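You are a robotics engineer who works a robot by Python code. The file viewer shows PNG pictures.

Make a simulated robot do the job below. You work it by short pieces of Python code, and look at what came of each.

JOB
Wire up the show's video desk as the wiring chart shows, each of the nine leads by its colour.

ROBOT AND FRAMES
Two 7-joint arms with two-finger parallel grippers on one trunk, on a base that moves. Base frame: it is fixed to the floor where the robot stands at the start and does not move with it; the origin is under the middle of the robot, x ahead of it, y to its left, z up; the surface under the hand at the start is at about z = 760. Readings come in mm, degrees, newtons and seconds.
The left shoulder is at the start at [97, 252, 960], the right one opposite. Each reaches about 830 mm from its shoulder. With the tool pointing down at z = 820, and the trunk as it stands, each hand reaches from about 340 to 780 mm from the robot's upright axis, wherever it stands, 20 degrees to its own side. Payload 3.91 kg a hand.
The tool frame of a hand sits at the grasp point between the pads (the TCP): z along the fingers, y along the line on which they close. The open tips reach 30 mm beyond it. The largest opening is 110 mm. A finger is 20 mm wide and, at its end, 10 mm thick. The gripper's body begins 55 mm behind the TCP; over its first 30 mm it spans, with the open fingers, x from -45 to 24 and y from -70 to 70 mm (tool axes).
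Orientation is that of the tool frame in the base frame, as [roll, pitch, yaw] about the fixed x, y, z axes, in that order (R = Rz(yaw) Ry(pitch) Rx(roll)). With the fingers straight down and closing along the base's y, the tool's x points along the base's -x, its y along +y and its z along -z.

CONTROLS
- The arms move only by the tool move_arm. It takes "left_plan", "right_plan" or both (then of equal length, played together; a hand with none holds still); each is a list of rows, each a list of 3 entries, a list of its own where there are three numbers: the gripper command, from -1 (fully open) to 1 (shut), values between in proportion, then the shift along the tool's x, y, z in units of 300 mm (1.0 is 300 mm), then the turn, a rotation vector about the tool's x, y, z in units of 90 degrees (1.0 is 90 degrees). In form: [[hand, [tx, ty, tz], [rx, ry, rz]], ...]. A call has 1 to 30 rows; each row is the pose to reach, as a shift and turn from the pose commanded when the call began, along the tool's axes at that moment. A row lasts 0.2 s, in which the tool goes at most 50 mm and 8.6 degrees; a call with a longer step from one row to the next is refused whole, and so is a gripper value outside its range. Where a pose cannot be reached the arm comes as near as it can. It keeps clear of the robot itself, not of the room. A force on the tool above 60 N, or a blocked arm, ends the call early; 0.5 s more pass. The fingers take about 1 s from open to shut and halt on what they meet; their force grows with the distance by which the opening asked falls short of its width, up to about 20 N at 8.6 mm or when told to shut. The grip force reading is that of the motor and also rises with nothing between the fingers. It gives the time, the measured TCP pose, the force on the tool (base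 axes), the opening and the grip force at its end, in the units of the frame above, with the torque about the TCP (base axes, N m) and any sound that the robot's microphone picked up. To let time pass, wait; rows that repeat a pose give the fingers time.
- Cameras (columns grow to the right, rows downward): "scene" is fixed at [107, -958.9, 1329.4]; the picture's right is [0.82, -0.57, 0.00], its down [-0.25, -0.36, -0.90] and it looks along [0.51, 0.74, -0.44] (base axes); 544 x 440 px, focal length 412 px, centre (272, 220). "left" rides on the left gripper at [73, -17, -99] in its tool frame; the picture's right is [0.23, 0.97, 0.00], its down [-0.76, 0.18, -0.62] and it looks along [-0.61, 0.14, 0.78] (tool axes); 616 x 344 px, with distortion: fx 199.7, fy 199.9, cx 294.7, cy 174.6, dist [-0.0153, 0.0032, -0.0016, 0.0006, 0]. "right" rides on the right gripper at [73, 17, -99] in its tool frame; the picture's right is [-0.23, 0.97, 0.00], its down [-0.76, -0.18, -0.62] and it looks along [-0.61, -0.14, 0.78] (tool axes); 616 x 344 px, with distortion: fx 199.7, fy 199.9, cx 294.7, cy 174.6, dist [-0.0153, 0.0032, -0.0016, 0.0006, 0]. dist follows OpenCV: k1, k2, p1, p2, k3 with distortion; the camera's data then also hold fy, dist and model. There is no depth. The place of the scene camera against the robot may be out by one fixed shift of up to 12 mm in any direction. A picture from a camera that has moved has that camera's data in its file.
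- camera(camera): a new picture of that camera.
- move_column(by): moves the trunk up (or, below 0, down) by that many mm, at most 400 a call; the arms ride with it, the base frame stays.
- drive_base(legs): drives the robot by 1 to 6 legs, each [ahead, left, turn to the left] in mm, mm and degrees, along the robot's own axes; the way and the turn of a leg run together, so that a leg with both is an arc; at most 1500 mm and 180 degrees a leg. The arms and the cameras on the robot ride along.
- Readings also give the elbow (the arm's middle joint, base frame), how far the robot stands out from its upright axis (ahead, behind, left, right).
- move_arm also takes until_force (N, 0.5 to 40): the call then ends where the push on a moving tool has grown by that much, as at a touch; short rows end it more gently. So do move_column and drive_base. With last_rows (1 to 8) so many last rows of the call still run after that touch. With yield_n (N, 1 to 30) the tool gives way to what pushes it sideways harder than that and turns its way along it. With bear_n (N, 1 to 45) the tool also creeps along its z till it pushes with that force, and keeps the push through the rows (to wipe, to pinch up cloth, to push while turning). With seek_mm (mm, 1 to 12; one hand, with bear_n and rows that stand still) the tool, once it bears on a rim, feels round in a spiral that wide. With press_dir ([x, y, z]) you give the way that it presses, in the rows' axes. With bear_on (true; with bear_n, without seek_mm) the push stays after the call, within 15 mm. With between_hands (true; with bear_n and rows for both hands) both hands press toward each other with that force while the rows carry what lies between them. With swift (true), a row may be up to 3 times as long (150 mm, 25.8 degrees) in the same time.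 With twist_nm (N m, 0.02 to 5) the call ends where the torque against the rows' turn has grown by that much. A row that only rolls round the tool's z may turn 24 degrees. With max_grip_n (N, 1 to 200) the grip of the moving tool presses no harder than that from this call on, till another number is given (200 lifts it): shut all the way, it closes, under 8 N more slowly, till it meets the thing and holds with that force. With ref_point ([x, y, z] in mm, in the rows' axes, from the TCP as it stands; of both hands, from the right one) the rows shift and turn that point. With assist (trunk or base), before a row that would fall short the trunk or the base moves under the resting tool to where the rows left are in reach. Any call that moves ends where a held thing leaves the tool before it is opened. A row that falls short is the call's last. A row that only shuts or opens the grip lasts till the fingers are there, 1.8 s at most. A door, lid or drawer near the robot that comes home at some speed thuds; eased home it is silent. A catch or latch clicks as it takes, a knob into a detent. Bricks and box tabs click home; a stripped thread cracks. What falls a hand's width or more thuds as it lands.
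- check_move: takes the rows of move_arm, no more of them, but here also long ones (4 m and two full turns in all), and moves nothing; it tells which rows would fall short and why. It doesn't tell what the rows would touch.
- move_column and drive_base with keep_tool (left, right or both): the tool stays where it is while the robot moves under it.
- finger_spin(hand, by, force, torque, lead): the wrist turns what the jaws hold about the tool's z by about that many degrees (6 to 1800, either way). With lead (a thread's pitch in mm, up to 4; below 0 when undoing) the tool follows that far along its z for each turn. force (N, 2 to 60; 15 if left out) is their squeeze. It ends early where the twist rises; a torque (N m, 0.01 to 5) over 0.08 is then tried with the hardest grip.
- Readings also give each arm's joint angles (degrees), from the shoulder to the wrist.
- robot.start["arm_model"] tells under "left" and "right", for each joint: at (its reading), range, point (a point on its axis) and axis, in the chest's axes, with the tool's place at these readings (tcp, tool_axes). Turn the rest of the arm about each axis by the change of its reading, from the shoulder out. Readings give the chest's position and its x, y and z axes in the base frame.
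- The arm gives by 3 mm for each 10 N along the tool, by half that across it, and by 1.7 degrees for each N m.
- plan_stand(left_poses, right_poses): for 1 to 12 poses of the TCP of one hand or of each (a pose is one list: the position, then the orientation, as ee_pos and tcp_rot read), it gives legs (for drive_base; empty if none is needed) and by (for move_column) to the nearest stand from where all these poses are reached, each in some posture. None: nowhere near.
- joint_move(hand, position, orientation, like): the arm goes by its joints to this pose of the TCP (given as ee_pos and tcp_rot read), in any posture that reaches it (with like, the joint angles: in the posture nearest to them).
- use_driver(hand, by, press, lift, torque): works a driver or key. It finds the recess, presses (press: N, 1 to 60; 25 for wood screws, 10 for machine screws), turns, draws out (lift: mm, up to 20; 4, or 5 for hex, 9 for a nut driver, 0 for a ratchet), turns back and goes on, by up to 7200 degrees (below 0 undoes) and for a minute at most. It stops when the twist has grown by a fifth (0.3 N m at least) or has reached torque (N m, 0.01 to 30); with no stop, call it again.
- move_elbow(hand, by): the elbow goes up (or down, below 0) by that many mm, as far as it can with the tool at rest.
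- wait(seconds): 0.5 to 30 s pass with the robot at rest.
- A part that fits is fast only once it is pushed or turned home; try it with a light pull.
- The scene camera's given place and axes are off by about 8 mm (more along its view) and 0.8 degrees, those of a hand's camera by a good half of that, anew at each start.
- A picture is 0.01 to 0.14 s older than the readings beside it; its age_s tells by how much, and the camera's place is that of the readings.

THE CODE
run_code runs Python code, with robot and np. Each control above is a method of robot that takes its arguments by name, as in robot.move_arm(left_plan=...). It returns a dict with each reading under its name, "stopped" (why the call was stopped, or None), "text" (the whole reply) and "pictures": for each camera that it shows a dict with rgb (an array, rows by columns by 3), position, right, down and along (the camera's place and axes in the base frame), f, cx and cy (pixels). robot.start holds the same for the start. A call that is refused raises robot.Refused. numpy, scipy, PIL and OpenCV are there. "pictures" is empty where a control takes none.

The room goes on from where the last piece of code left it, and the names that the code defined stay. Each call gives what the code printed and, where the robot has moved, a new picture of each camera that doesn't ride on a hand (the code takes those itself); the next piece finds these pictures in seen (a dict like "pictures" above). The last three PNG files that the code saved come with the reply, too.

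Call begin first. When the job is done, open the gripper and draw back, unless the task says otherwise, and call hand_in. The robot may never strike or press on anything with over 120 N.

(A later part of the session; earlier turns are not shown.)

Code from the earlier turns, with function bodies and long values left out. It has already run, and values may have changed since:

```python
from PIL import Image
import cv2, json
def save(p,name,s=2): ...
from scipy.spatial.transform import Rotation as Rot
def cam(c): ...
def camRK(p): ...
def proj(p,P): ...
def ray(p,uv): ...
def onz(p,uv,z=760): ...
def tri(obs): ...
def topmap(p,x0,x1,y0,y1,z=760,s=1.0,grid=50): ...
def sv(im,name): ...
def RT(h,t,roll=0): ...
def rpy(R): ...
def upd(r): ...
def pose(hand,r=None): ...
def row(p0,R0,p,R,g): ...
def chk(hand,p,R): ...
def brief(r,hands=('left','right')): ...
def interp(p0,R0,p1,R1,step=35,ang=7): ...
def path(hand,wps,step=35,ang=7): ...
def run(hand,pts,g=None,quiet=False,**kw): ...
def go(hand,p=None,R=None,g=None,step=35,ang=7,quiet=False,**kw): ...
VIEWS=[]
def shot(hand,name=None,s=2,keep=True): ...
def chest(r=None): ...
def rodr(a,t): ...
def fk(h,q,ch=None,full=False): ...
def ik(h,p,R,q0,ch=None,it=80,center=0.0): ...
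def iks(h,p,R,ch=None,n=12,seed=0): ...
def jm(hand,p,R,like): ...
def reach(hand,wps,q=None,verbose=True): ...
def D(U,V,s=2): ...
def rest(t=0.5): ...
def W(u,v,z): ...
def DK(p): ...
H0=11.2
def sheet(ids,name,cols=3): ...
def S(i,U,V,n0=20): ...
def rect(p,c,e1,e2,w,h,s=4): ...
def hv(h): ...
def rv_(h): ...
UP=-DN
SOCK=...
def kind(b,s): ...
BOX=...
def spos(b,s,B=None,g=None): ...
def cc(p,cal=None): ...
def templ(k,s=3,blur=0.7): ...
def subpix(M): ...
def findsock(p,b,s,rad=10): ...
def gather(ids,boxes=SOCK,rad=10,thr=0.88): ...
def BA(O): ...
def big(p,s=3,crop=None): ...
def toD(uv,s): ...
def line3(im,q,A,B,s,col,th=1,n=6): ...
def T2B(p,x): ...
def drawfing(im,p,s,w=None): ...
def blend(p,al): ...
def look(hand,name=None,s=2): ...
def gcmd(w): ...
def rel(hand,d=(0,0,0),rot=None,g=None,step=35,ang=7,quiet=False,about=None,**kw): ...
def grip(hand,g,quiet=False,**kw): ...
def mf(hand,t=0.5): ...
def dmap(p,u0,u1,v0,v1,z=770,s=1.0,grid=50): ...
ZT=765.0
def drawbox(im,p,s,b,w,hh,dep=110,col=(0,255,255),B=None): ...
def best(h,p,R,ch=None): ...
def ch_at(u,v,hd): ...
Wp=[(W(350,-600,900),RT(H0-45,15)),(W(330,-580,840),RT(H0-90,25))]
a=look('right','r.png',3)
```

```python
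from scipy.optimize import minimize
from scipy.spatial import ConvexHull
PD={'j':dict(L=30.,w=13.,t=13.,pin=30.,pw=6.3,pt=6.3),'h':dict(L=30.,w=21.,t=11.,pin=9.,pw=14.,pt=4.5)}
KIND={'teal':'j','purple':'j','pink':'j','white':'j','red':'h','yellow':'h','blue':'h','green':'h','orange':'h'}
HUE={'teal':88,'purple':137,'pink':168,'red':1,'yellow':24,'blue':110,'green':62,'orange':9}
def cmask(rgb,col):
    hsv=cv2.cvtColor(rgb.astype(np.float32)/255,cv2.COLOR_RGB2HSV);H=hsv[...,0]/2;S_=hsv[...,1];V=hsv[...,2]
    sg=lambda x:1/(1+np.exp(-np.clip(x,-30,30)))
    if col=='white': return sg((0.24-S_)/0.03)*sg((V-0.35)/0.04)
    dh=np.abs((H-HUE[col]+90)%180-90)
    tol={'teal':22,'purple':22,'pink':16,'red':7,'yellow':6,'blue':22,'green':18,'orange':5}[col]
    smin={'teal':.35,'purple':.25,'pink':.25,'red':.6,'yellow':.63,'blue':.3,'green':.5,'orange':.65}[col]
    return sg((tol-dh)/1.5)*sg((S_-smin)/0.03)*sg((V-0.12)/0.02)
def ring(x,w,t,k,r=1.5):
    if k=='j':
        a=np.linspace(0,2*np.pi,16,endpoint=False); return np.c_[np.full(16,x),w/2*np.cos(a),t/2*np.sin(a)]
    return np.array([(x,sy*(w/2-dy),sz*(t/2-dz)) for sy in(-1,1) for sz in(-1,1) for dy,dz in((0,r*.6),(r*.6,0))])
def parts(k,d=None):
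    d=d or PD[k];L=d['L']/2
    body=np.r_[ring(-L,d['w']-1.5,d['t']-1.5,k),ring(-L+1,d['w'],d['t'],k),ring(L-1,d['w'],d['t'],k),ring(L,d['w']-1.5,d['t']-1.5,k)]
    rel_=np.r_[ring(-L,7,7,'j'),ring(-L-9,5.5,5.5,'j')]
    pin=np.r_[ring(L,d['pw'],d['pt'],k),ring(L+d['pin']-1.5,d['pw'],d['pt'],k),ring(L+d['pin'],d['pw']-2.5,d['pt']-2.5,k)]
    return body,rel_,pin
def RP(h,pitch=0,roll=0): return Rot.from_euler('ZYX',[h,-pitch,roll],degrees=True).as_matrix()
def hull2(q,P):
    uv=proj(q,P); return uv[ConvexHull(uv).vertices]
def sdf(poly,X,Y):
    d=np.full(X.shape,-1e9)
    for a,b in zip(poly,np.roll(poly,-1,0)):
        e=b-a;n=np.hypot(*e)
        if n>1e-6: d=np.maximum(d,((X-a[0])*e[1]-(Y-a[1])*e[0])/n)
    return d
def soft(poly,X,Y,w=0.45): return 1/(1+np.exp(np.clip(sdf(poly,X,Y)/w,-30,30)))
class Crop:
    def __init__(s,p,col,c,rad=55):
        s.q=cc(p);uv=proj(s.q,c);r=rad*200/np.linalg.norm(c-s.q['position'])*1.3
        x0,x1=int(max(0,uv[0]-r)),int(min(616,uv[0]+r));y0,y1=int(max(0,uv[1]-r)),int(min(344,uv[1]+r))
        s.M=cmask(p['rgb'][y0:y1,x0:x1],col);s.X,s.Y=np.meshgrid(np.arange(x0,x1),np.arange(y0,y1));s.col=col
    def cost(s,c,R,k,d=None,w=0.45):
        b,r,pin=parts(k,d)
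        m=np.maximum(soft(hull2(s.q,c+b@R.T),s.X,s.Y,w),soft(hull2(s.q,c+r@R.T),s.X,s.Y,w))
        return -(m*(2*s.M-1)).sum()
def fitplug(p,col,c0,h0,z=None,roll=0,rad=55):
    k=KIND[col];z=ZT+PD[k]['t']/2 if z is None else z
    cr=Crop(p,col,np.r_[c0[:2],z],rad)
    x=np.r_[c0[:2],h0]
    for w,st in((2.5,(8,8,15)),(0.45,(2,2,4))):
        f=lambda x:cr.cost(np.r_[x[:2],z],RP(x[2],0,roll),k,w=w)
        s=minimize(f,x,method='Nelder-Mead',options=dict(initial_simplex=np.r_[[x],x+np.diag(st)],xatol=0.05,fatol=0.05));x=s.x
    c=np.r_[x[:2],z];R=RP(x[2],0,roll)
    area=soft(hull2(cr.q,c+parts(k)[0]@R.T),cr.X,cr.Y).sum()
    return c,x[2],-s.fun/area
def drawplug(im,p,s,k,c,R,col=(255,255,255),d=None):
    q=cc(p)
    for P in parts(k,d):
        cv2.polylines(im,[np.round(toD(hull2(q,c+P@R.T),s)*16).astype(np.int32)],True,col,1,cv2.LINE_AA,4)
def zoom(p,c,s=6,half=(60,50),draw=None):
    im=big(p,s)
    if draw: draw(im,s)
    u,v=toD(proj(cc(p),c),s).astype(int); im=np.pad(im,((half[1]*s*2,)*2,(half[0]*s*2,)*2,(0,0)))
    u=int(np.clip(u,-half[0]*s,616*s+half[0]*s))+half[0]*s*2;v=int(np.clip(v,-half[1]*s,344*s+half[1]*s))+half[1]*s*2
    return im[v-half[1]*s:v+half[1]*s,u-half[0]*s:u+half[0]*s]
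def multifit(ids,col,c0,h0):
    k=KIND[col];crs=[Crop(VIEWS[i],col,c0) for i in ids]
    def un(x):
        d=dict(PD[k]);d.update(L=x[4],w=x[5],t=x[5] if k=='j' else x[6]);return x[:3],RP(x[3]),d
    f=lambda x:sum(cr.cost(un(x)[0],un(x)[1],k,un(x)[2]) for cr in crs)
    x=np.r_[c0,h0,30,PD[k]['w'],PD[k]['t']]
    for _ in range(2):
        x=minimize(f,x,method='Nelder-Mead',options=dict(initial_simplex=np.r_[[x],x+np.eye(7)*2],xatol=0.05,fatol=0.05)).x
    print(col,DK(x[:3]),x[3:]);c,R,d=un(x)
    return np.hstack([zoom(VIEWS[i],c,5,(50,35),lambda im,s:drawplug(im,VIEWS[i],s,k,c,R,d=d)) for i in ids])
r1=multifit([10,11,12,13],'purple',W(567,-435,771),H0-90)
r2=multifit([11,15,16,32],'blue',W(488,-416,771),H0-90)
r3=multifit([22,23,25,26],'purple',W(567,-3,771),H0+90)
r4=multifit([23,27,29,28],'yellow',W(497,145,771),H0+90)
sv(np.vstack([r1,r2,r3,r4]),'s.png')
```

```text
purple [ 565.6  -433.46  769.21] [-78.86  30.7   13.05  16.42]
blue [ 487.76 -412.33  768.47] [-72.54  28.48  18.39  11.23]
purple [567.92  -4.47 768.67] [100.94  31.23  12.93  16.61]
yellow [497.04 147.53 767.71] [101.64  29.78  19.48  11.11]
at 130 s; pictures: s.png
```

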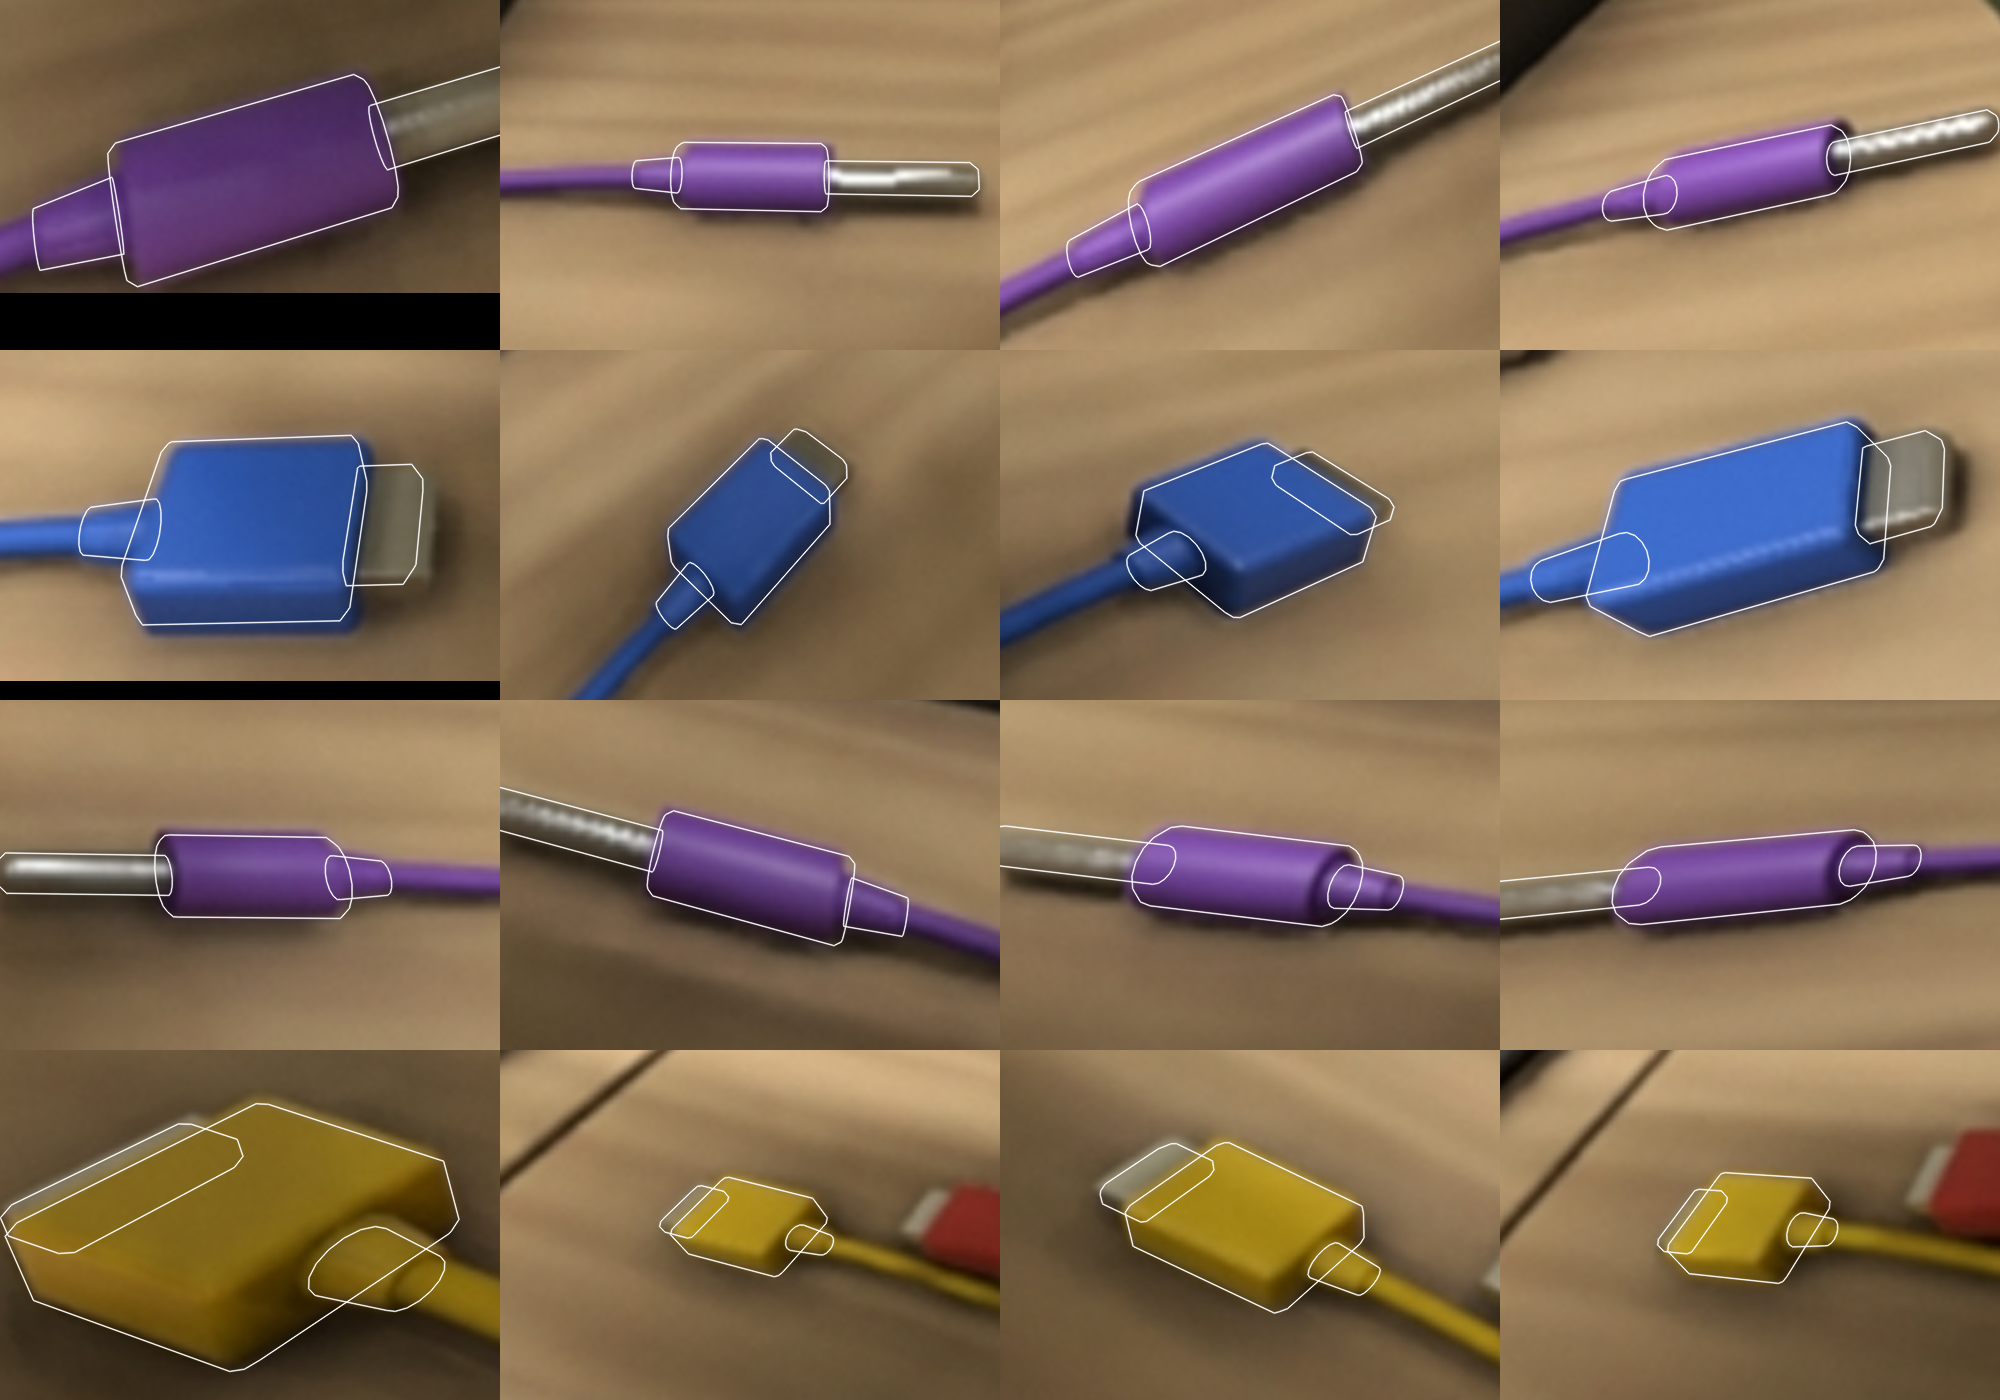

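```python
ZT=762.5; PD['h'].update(w=20.,pin=10.)
TIP=28.
def graspPose(c,h,t,dz=0,back=0):
    tr=np.radians(t);f=TIP*np.sin(tr)+10*np.cos(tr)+3-15+back
    p=np.array(c,float)-hv(h)*f; p[2]=ZT+TIP*np.cos(tr)+10*abs(np.sin(tr))+dz
    return p,RT(h,t)
def goto(hand,p,R,last=None,**kw):
    # move by the blended pose estimate of the last picture (less noise than one reading)
    if last is not None:
        p0,R0=pose(hand); p=np.array(p)+(p0-last['tp']); R=R@last['tR'].T@R0
    return go(hand,p,R,**kw)
def showplug(p,col,c,h,name='z.png',pitch=0,roll=0):
    k=KIND[col]
    def dr(im,s): drawplug(im,p,s,k,c,RP(h,pitch,roll)); drawfing(im,p,s)
    sv(np.hstack([zoom(p,c,6,(70,60)),zoom(p,c,6,(70,60),dr)]),name)
c,h,sc=fitplug(a,'teal',W(330,-586,0),H0-90);print(DK(c),h,sc)
p,R=graspPose(c,h,32,dz=14)
r=goto('right',p,R,a,g=gcmd(30))
a=look('right');c,h,sc=fitplug(a,'teal',c,h);print(DK(c),h,sc);showplug(a,'teal',c,h)
```

```text
[ 329.86 -582.35  769.  ] -81.09724016636366 0.9790909775435211
t=131.2 stopped=None
 right p=[436.1, -495.3, 806.5] rpy=[179.9, 32.2, 98.8] F=[-0.9, -0.9, 0.5] T=[-0.04, 0.01, -0.05] w=29.3 gf=0.0 q=[130.1, 81.8, -93.5, 123.7, 62.2, -106.1, 119.4]
 extra: {"right joints allow a turn about the tool's z of": [50.0, -290.0]}
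[ 331.05 -582.34  769.  ] -80.71001534256916 0.8731978260651733
at 132 s; pictures: scene, z.png
```

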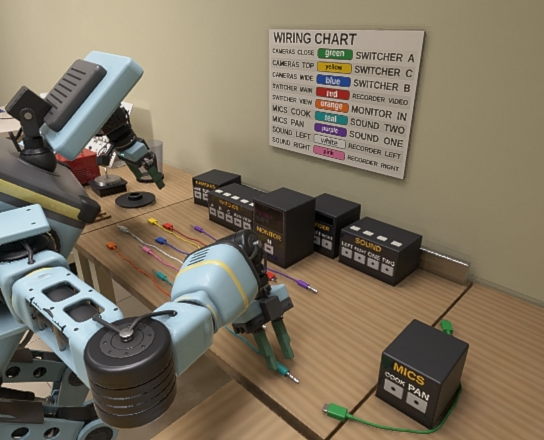

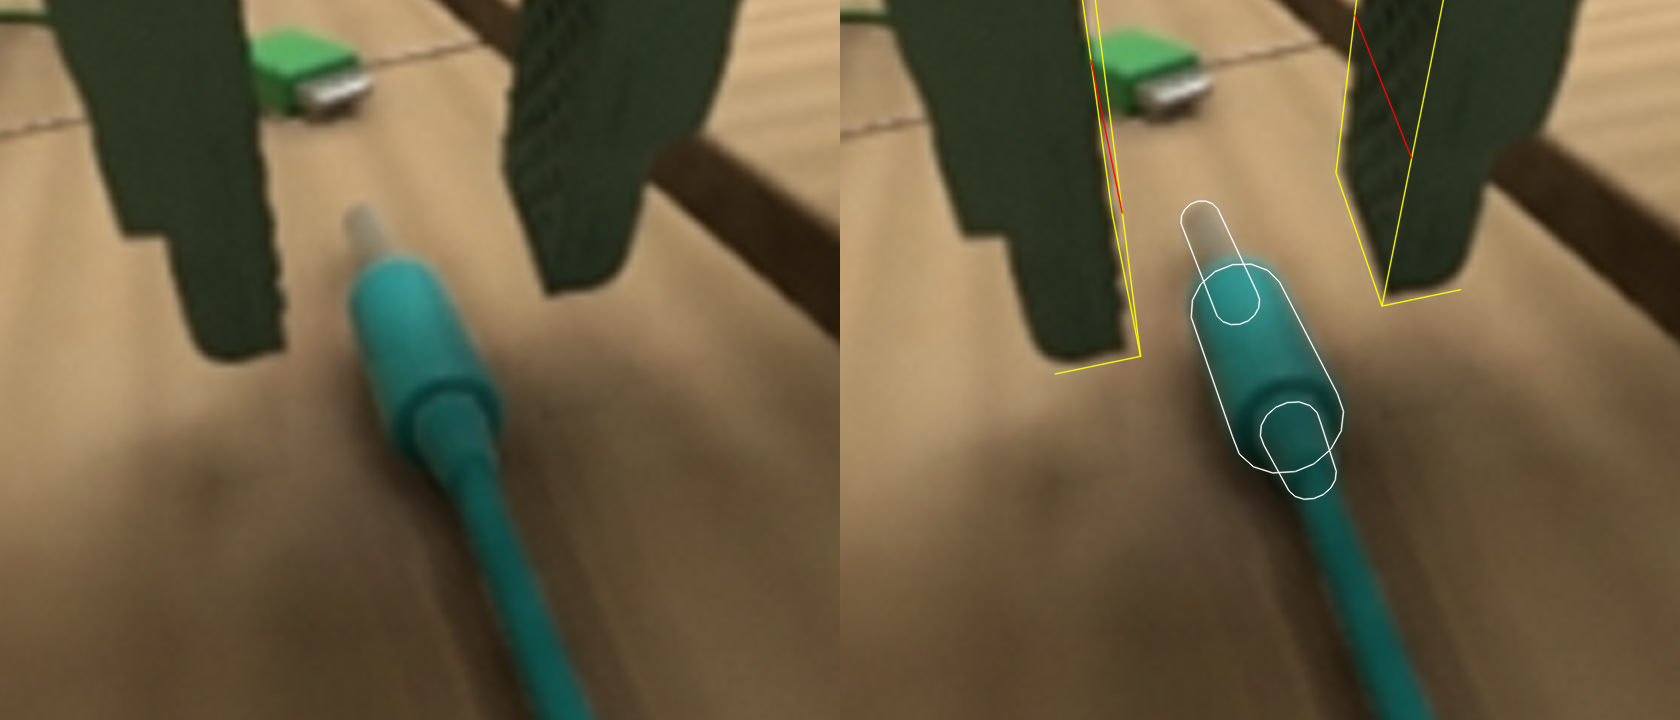

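```python
def parts(k,d=None):
    d=d or PD[k];L=d['L']/2
    body=np.r_[ring(-L,d['w']-1.5,d['t']-1.5,k),ring(-L+1,d['w'],d['t'],k),ring(L-1,d['w'],d['t'],k),ring(L,d['w']-1.5,d['t']-1.5,k)]
    rel_=np.r_[ring(-L,7,7,'j'),ring(-L-9,5,5,'j')]
    pin=np.r_[ring(L,d['pw'],d['pt'],k),ring(L+d['pin']-1.5,d['pw'],d['pt'],k),ring(L+d['pin'],d['pw']-2.5,d['pt']-2.5,k)]
    return body,rel_,pin
CABLE=np.r_[ring(-20,4,4,'j'),ring(-42,4,4,'j')]
def _cost(s,c,R,k,d=None,w=0.45):
    b,r,pin=parts(k,d)
    m=np.maximum(soft(hull2(s.q,c+b@R.T),s.X,s.Y,w),soft(hull2(s.q,c+r@R.T),s.X,s.Y,w))
    if not hasattr(s,'wt'): s.wt=np.ones_like(s.M)
    return -(m*(2*s.M-1)*s.wt).sum()
Crop.cost=_cost
def fitplug(p,col,c0,h0,z=None,roll=0,rad=55):
    k=KIND[col];z=ZT+(PD[k]['t'] if not roll else PD[k]['w'])/2 if z is None else z
    cr=Crop(p,col,np.r_[c0[:2],z],rad)
    x=np.r_[c0[:2],h0]
    for w,st in((2.5,(8,8,15)),(0.45,(2,2,4)),(0.45,(1,1,2))):
        if st[0]==1:
            # the cable must not draw the model backwards: leave the relief's end out of the score
            R=RP(x[2],0,roll);c=np.r_[x[:2],z]
            tail=soft(hull2(cr.q,c+np.r_[ring(-21,9,9,'j'),ring(-45,9,9,'j')]@R.T),cr.X,cr.Y)
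            cr.wt=1-tail
        f=lambda x:cr.cost(np.r_[x[:2],z],RP(x[2],0,roll),k,w=w)
        s=minimize(f,x,method='Nelder-Mead',options=dict(initial_simplex=np.r_[[x],x+np.diag(st)],xatol=0.05,fatol=0.05));x=s.x
    c=np.r_[x[:2],z];R=RP(x[2],0,roll)
    area=soft(hull2(cr.q,c+parts(k)[0]@R.T),cr.X,cr.Y).sum()
    return c,x[2],-s.fun/area
c,h,sc=fitplug(a,'teal',c,h);print(DK(c),h,sc)
p,R=graspPose(c,h,32,dz=5)
r=goto('right',p,R,a,quiet=True)
r=rel('right',[0,0,-9],step=1.5,until_force=2.5)
a=look('right');c,h,sc=fitplug(a,'teal',c,h);print(DK(c),h,sc,'in tool',a['tR'].T@(c-a['tp']),a['tp']);showplug(a,'teal',c,h)
```

```text
[ 331.   -583.23  769.  ] -80.86221040066036 0.7210668966458789
t=133.7 stopped=stopped in row 5 (right hand): the force on the tool changed by as much as was asked; the commanded pose now lies on the row's line, as far along as the tool got
 right p=[435.2, -497.9, 790.2] rpy=[-180.0, 32.1, 99.3] F=[-0.8, -0.4, 0.7] T=[-0.01, -0.01, 0.0] w=29.3 gf=0.0 q=[128.0, 82.3, -94.3, 123.6, 60.5, -103.7, 119.4]
 extra: {"right joints allow a turn about the tool's z of": [50.0, -290.0], 'stopped in row 5 (right hand)': "the force on the tool changed by as much as was asked; the commanded pose now lies on the row's line, as far along as the tool got"}
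[ 331.54 -582.03  769.  ] -80.85960709365115 0.6443595086895562 in tool [ 4.08  1.02 23.02] [ 435.82 -498.05  790.66]
at 134 s; pictures: scene, z.png
```

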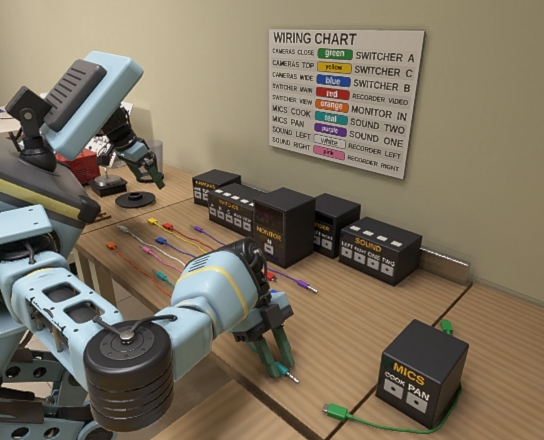

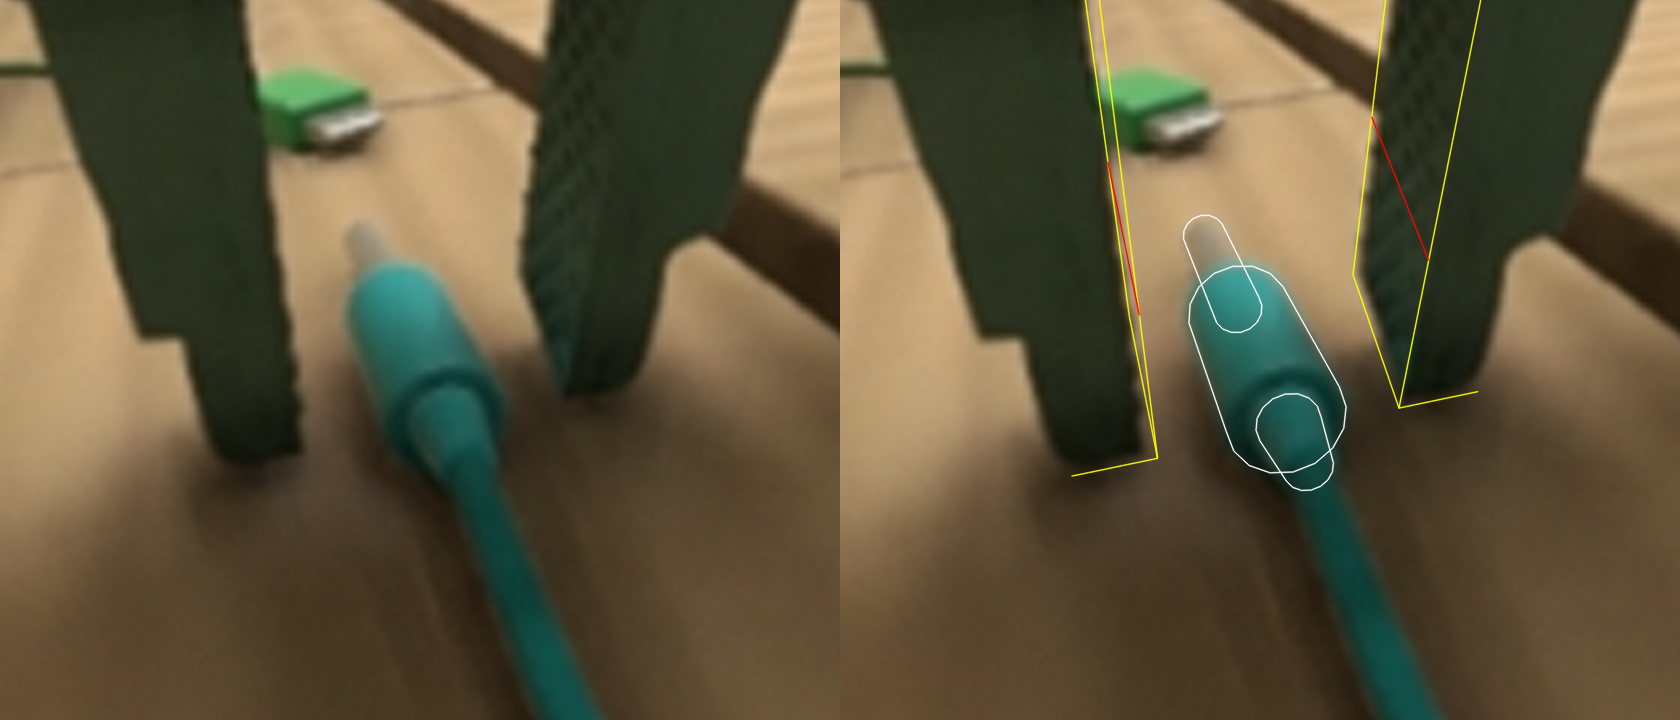

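```python
HELD={}
def sethold(hand,col,a,c,h,pitch=0):
    ct=a['tR'].T@(c-a['tp']); ct[1]=0
    ax=a['tR'].T@RP(h,pitch)[:,0]; t=np.degrees(np.arctan2(ax[2],-ax[0]))
    HELD[hand]=dict(col=col,c=ct,t=t)
def heldT(hand,H=None):
    H=H or HELD[hand]; t=np.radians(H['t'])
    ax=np.array([-np.cos(t),0,np.sin(t)]);l=np.array([0,1.,0]);R=np.c_[ax,l,np.cross(ax,l)]
    if 'yaw' in H: R=R@RP(H['yaw'])
    return H['c'],R
def heldW(p,H=None):
    c,R=heldT(p['hand'],H); return p['tp']+p['tR']@c,p['tR']@R
def showheld(p,name='z.png',sock=None,half=(60,50),s=7):
    c,R=heldW(p);k=KIND[HELD[p['hand']]['col']]
    def dr(im,s):
        drawplug(im,p,s,k,c,R)
        if sock: drawsock(im,p,s,*sock)
    cen=c+R[:,0]*15
    im=np.hstack([zoom(p,cen,s,half),zoom(p,cen,s,half,dr)])
    if name: sv(im,name)
    return im
def drawsock(im,p,s,b,sk):
    q=cc(p);c=spos(b,sk);e=rv_(BOX[b][2])
    for w,hh in((16,12),(7.75,3) if kind(b,sk)=='h' else (3.75,3.75)):
        P=[c+e*w*i+UP*hh*j for i,j in((-1,-1),(1,-1),(1,1),(-1,1),(-1,-1))]
        for A,B in zip(P,P[1:]): line3(im,q,A,B,s,(255,0,0))
sethold('right','teal',a,c,h);print(HELD)
r=grip('right',1.0)
a1=look('right')
r=rel('right',[0,0,35],step=10)
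a2=look('right')
sv(np.vstack([showheld(a1,None),showheld(a2,None)]),'z.png')
```

```text
{'right': {'col': 'teal', 'c': array([ 4.08,  0.  , 23.02]), 't': np.float64(32.10135312560841)}}
t=134.8 stopped=None
 right p=[435.1, -498.0, 790.2] rpy=[-180.0, 32.1, 99.3] F=[-0.4, -0.5, -0.2] T=[-0.04, 0.02, 0.04] w=13.0 gf=20.0 q=[128.0, 82.3, -94.2, 123.6, 60.5, -103.7, 119.4]
 extra: {'left_mean force': [0.05, 0.21, -0.03], 'right_mean force': [-0.06, -0.14, 0.04], "right joints allow a turn about the tool's z of": [50.0, -290.0]}
t=136.6 stopped=None
 right p=[434.3, -497.3, 824.7] rpy=[-180.0, 32.1, 99.3] F=[-0.6, 0.7, -0.7] T=[0.02, 0.01, 0.02] w=12.9 gf=19.7 q=[130.6, 82.6, -90.5, 123.7, 63.6, -108.1, 116.7]
 extra: {"right joints allow a turn about the tool's z of": [50.0, -290.0]}
at 137 s; pictures: scene, z.png
```

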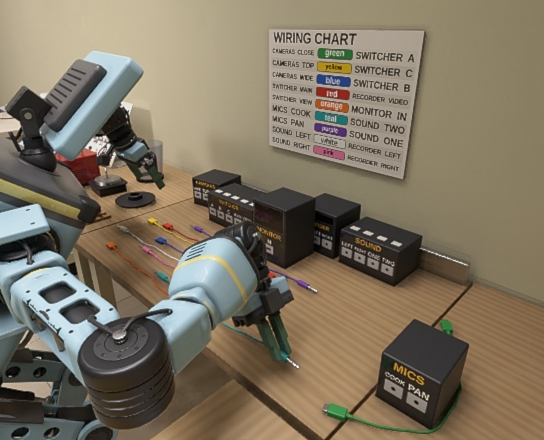

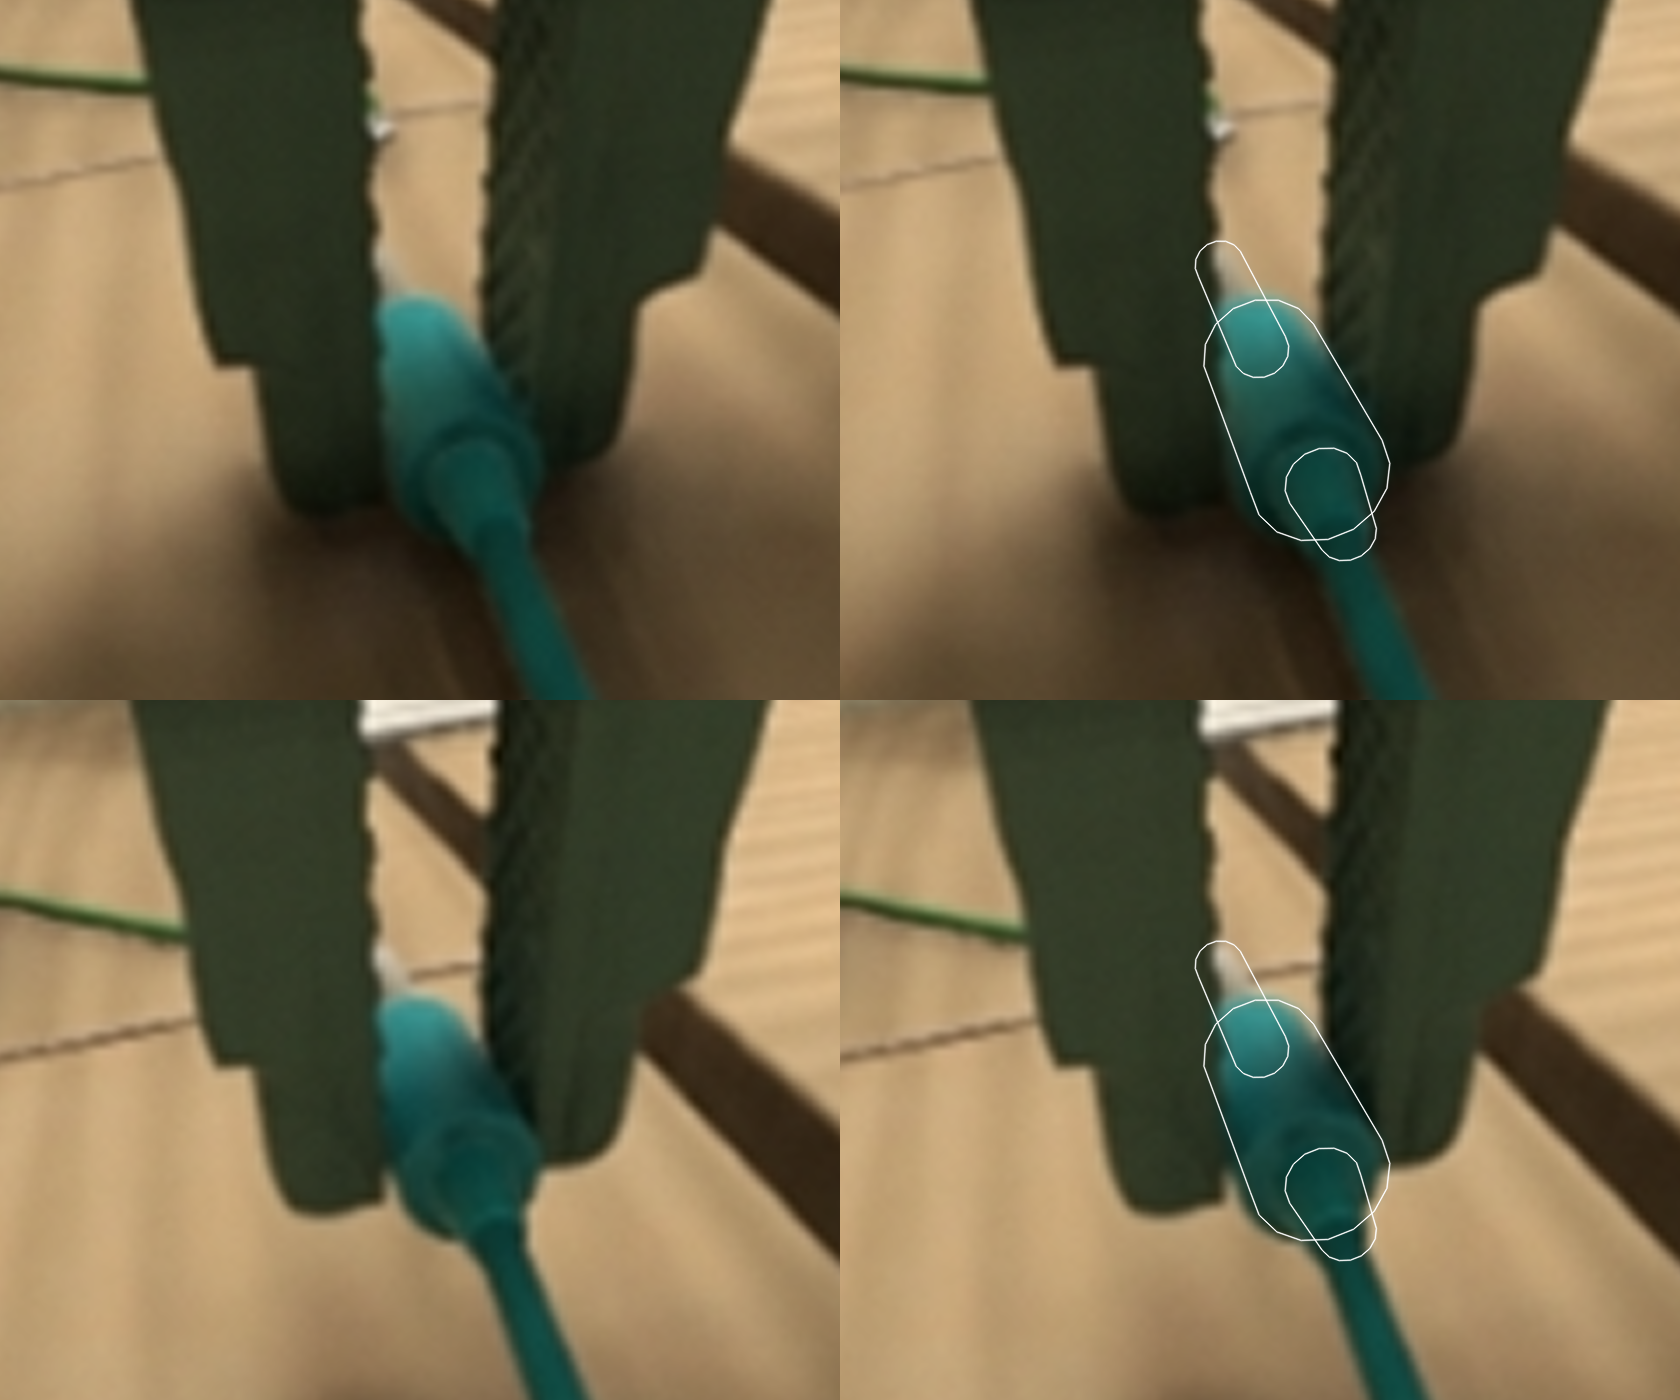

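```python
HELD['right']['c'][1]=0.9
def socktarget(hand,b,s,gap):
    # tool pose that puts the held plug's tip `gap` mm before the socket
    c,R=heldT(hand);k=KIND[HELD[hand]['col']]
    Rw=RP(BOX[b][2])@R.T
    cw=spos(b,s)-hv(BOX[b][2])*(gap+15+PD[k]['pin'])
    return cw-Rw@c,Rw
Wp=[(W(340,-660,900),RT(H0-80,35)),(W(360,-770,1060),RT(H0-65,45))]
reach('right',Wp+[(W(520,-650,930),RT(H0-20,35)),socktarget('right','snd','2',25)])
r=run('right',path('right',Wp,step=20,ang=4))
a=look('right');showheld(a)
```

```text
reach err 0.0 margin 7.6 [118.05  47.53 -68.94  59.95  77.72 -66.88  -0.68]
t=140.6 stopped=None
 right p=[502.2, -688.1, 1058.7] rpy=[-179.8, 44.9, 126.3] F=[-0.1, -0.7, -0.9] T=[0.0, -0.04, -0.01] w=12.9 gf=19.9 q=[143.4, 79.4, -69.5, 84.7, 51.8, -97.9, 44.2]
 extra: {"right joints allow a turn about the tool's z of": [130.0, -210.0]}
at 141 s; pictures: scene, z.png
```

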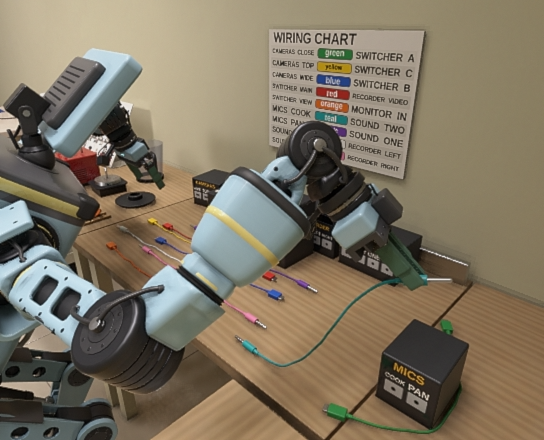

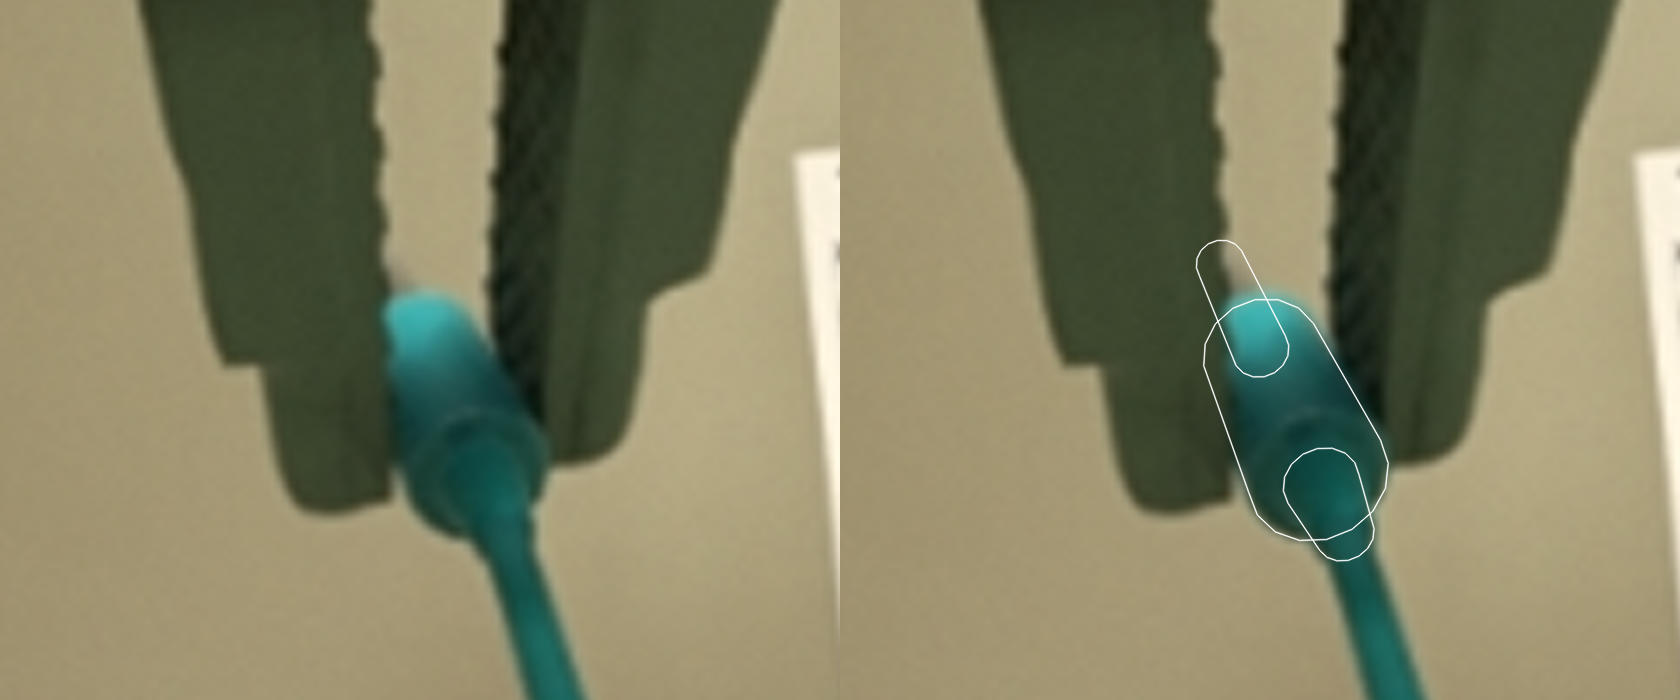

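```python
def refit(p,b,rad=8,thr=0.85,verbose=True,fixh=True):
    # box pose (and socket height) as this one picture sees it
    O=[(s,)+f for s in SOCK[b] for f in [findsock(p,b,s,rad)] if f and f[1]>thr]
    if verbose: print([(o[0],round(float(o[2]),2),o[3]) for o in O])
    return O
r=run('right',path('right',[(W(520,-650,930),RT(H0-20,35)),socktarget('right','snd','2',25)],step=20,ang=4))
a=look('right','r.png');showheld(a,sock=('snd','2'),half=(70,50),s=6)
O=refit(a,'snd')
```

```text
t=146.1 stopped=None
 right p=[743.0, -433.8, 823.1] rpy=[179.9, 32.2, -169.3] F=[-0.3, 0.0, -0.5] T=[-0.02, 0.03, 0.01] w=12.9 gf=20.1 q=[120.6, 47.7, -75.0, 59.2, 81.2, -64.3, -0.3]
 extra: {"right joints allow a turn about the tool's z of": [170.0, -170.0]}
[('L', 0.98, array([-0.34,  0.26])), ('R', 0.98, array([-0.38,  0.27])), ('1', 0.97, array([-0.42,  0.26]))]
at 147 s; pictures: scene, r.png, z.png
```

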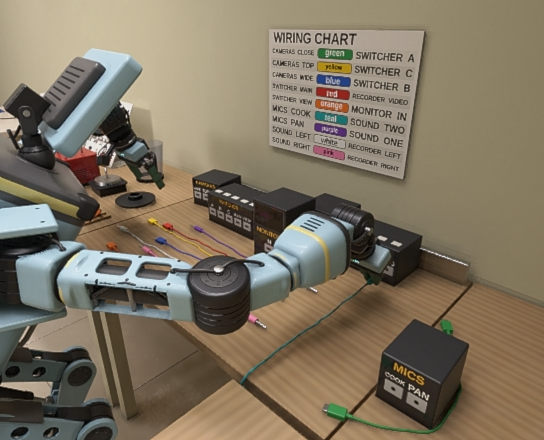

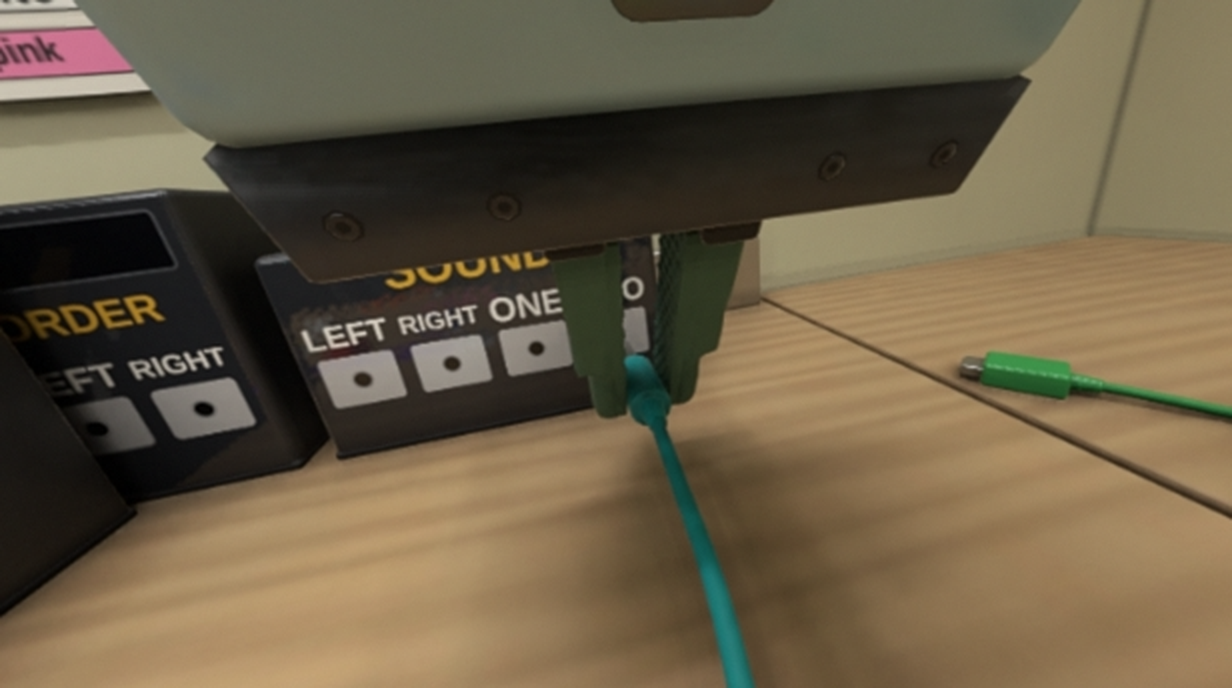

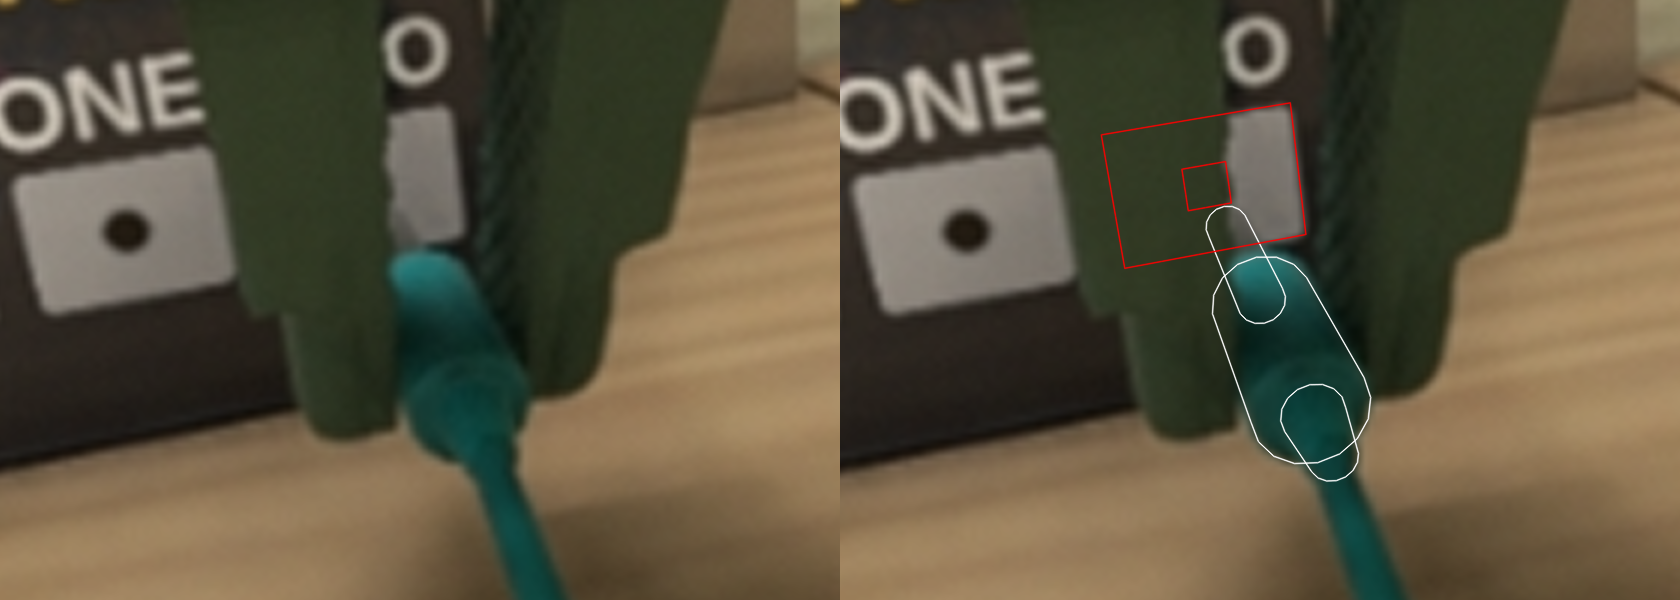

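```python
def scn(box=None,s=4,name='sc.png'):
    p=cam('scene'); im=Image.fromarray(p['rgb'])
    if box: im=im.crop(box)
    im.resize((im.width*s,im.height*s),Image.LANCZOS).save(name); return p
ps=scn((180,250,420,440),6)
print(DK(onz(ps,(243,381),ZT)),DK(onz(ps,(233,379),ZT)),DK(onz(ps,(327,438),ZT)))
print(mf('right'))
```

```text
[ 258.56 -558.17  762.5 ] [ 249.26 -542.29  762.5 ] [ 273.97 -730.05  762.5 ]
[-0.46  0.16 -0.26]
at 147 s; pictures: scene, sc.png
```

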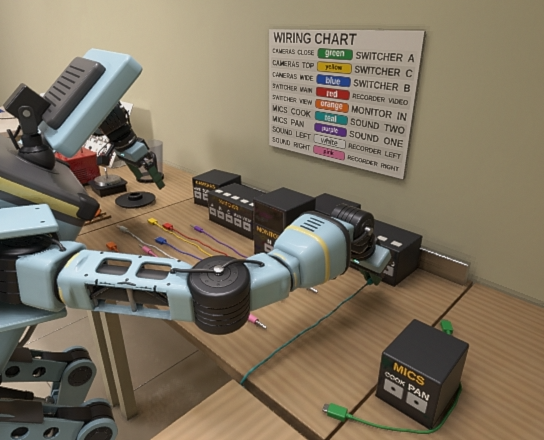

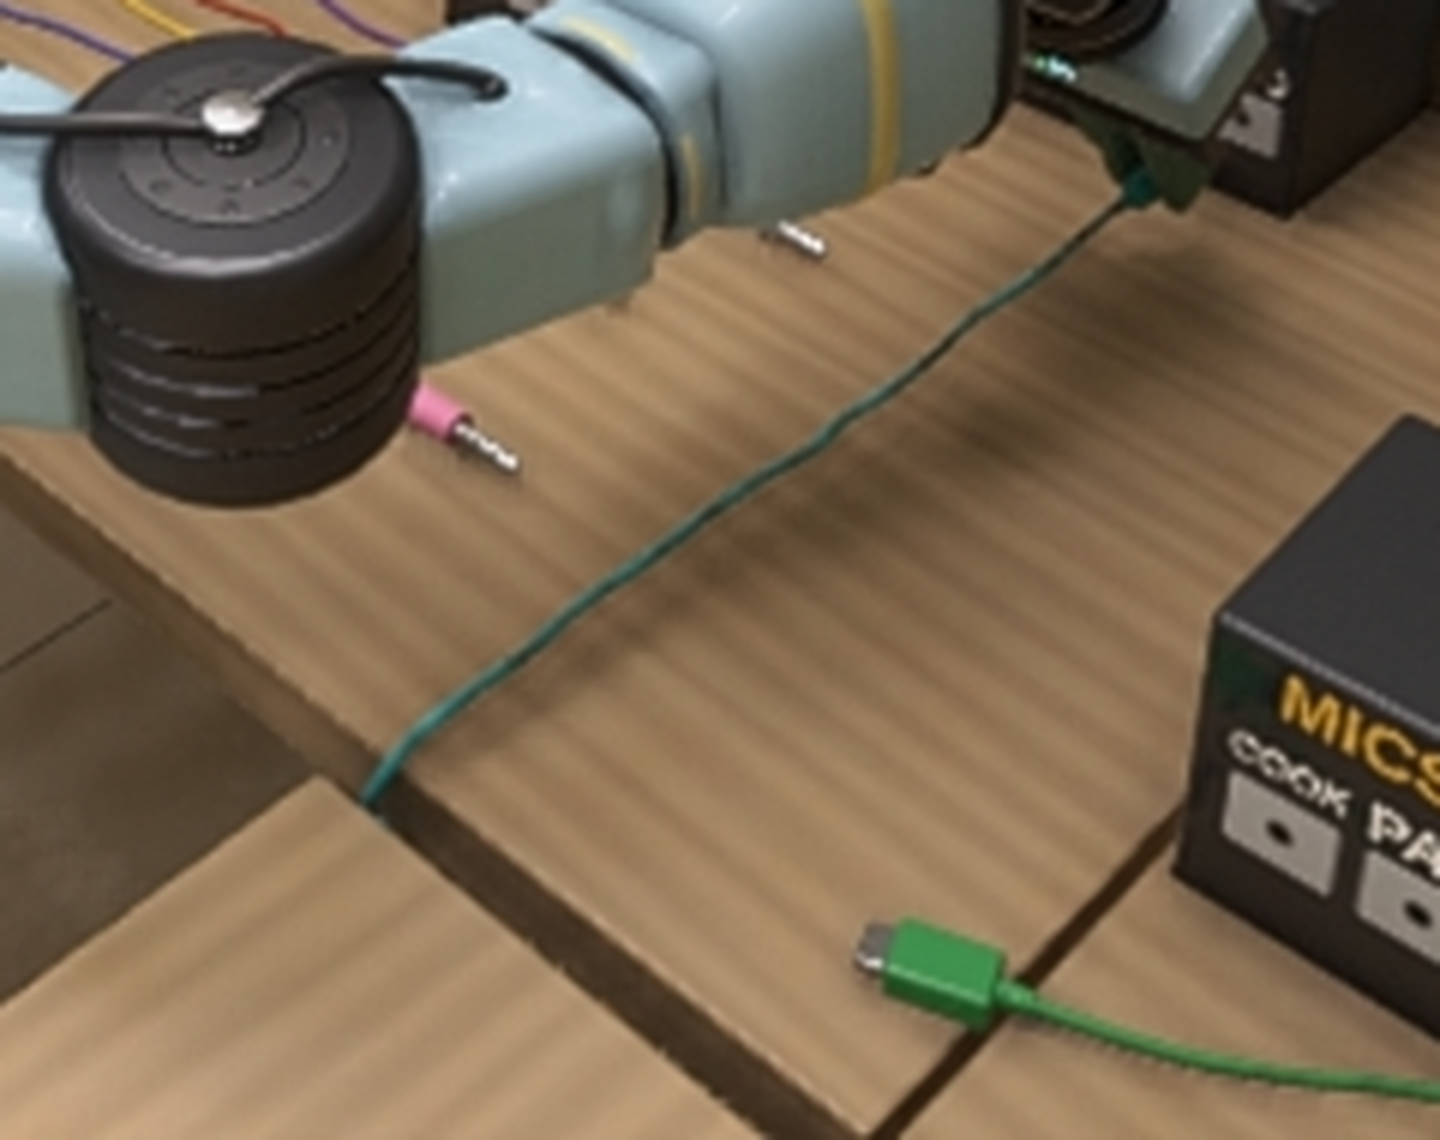

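```python
Wp=[(W(590,-560,960),RT(H0-10,40)),(W(500,-555,1075),RT(H0-20,55)),(W(410,-550,1130),RT(H0-30,65))]
W2=[(W(420,-550,1270),RT(H0-30,80))]
reach('right',Wp+W2)
r=run('right',path('right',Wp,step=20,ang=4))
r=run('right',path('right',W2,step=10,ang=4),until_force=3)
r=rest(1.5)
a=look('right');showheld(a)
```

```text
reach err 0.0 margin 21.5 [145.92  63.98 -46.58 105.21  48.93 -93.19  37.09]
t=152.1 stopped=None
 right p=[508.4, -459.4, 1131.3] rpy=[179.8, 65.0, 160.9] F=[-0.1, 1.0, 0.2] T=[0.0, 0.03, 0.01] w=12.9 gf=19.9 q=[139.7, 78.7, -57.5, 119.4, 60.3, -90.1, 49.1]
 extra: {"right joints allow a turn about the tool's z of": [120.0, -220.0]}
t=158.1 stopped=None
 right p=[520.0, -457.3, 1269.5] rpy=[-179.2, 80.0, 162.2] F=[-0.2, -0.3, -0.7] T=[-0.03, 0.01, -0.03] w=12.9 gf=20.5 q=[146.3, 66.2, -50.7, 107.0, 50.0, -90.6, 39.5]
 extra: {"right joints allow a turn about the tool's z of": [220.0, -210.0]}
at 160 s; pictures: scene, z.png
```

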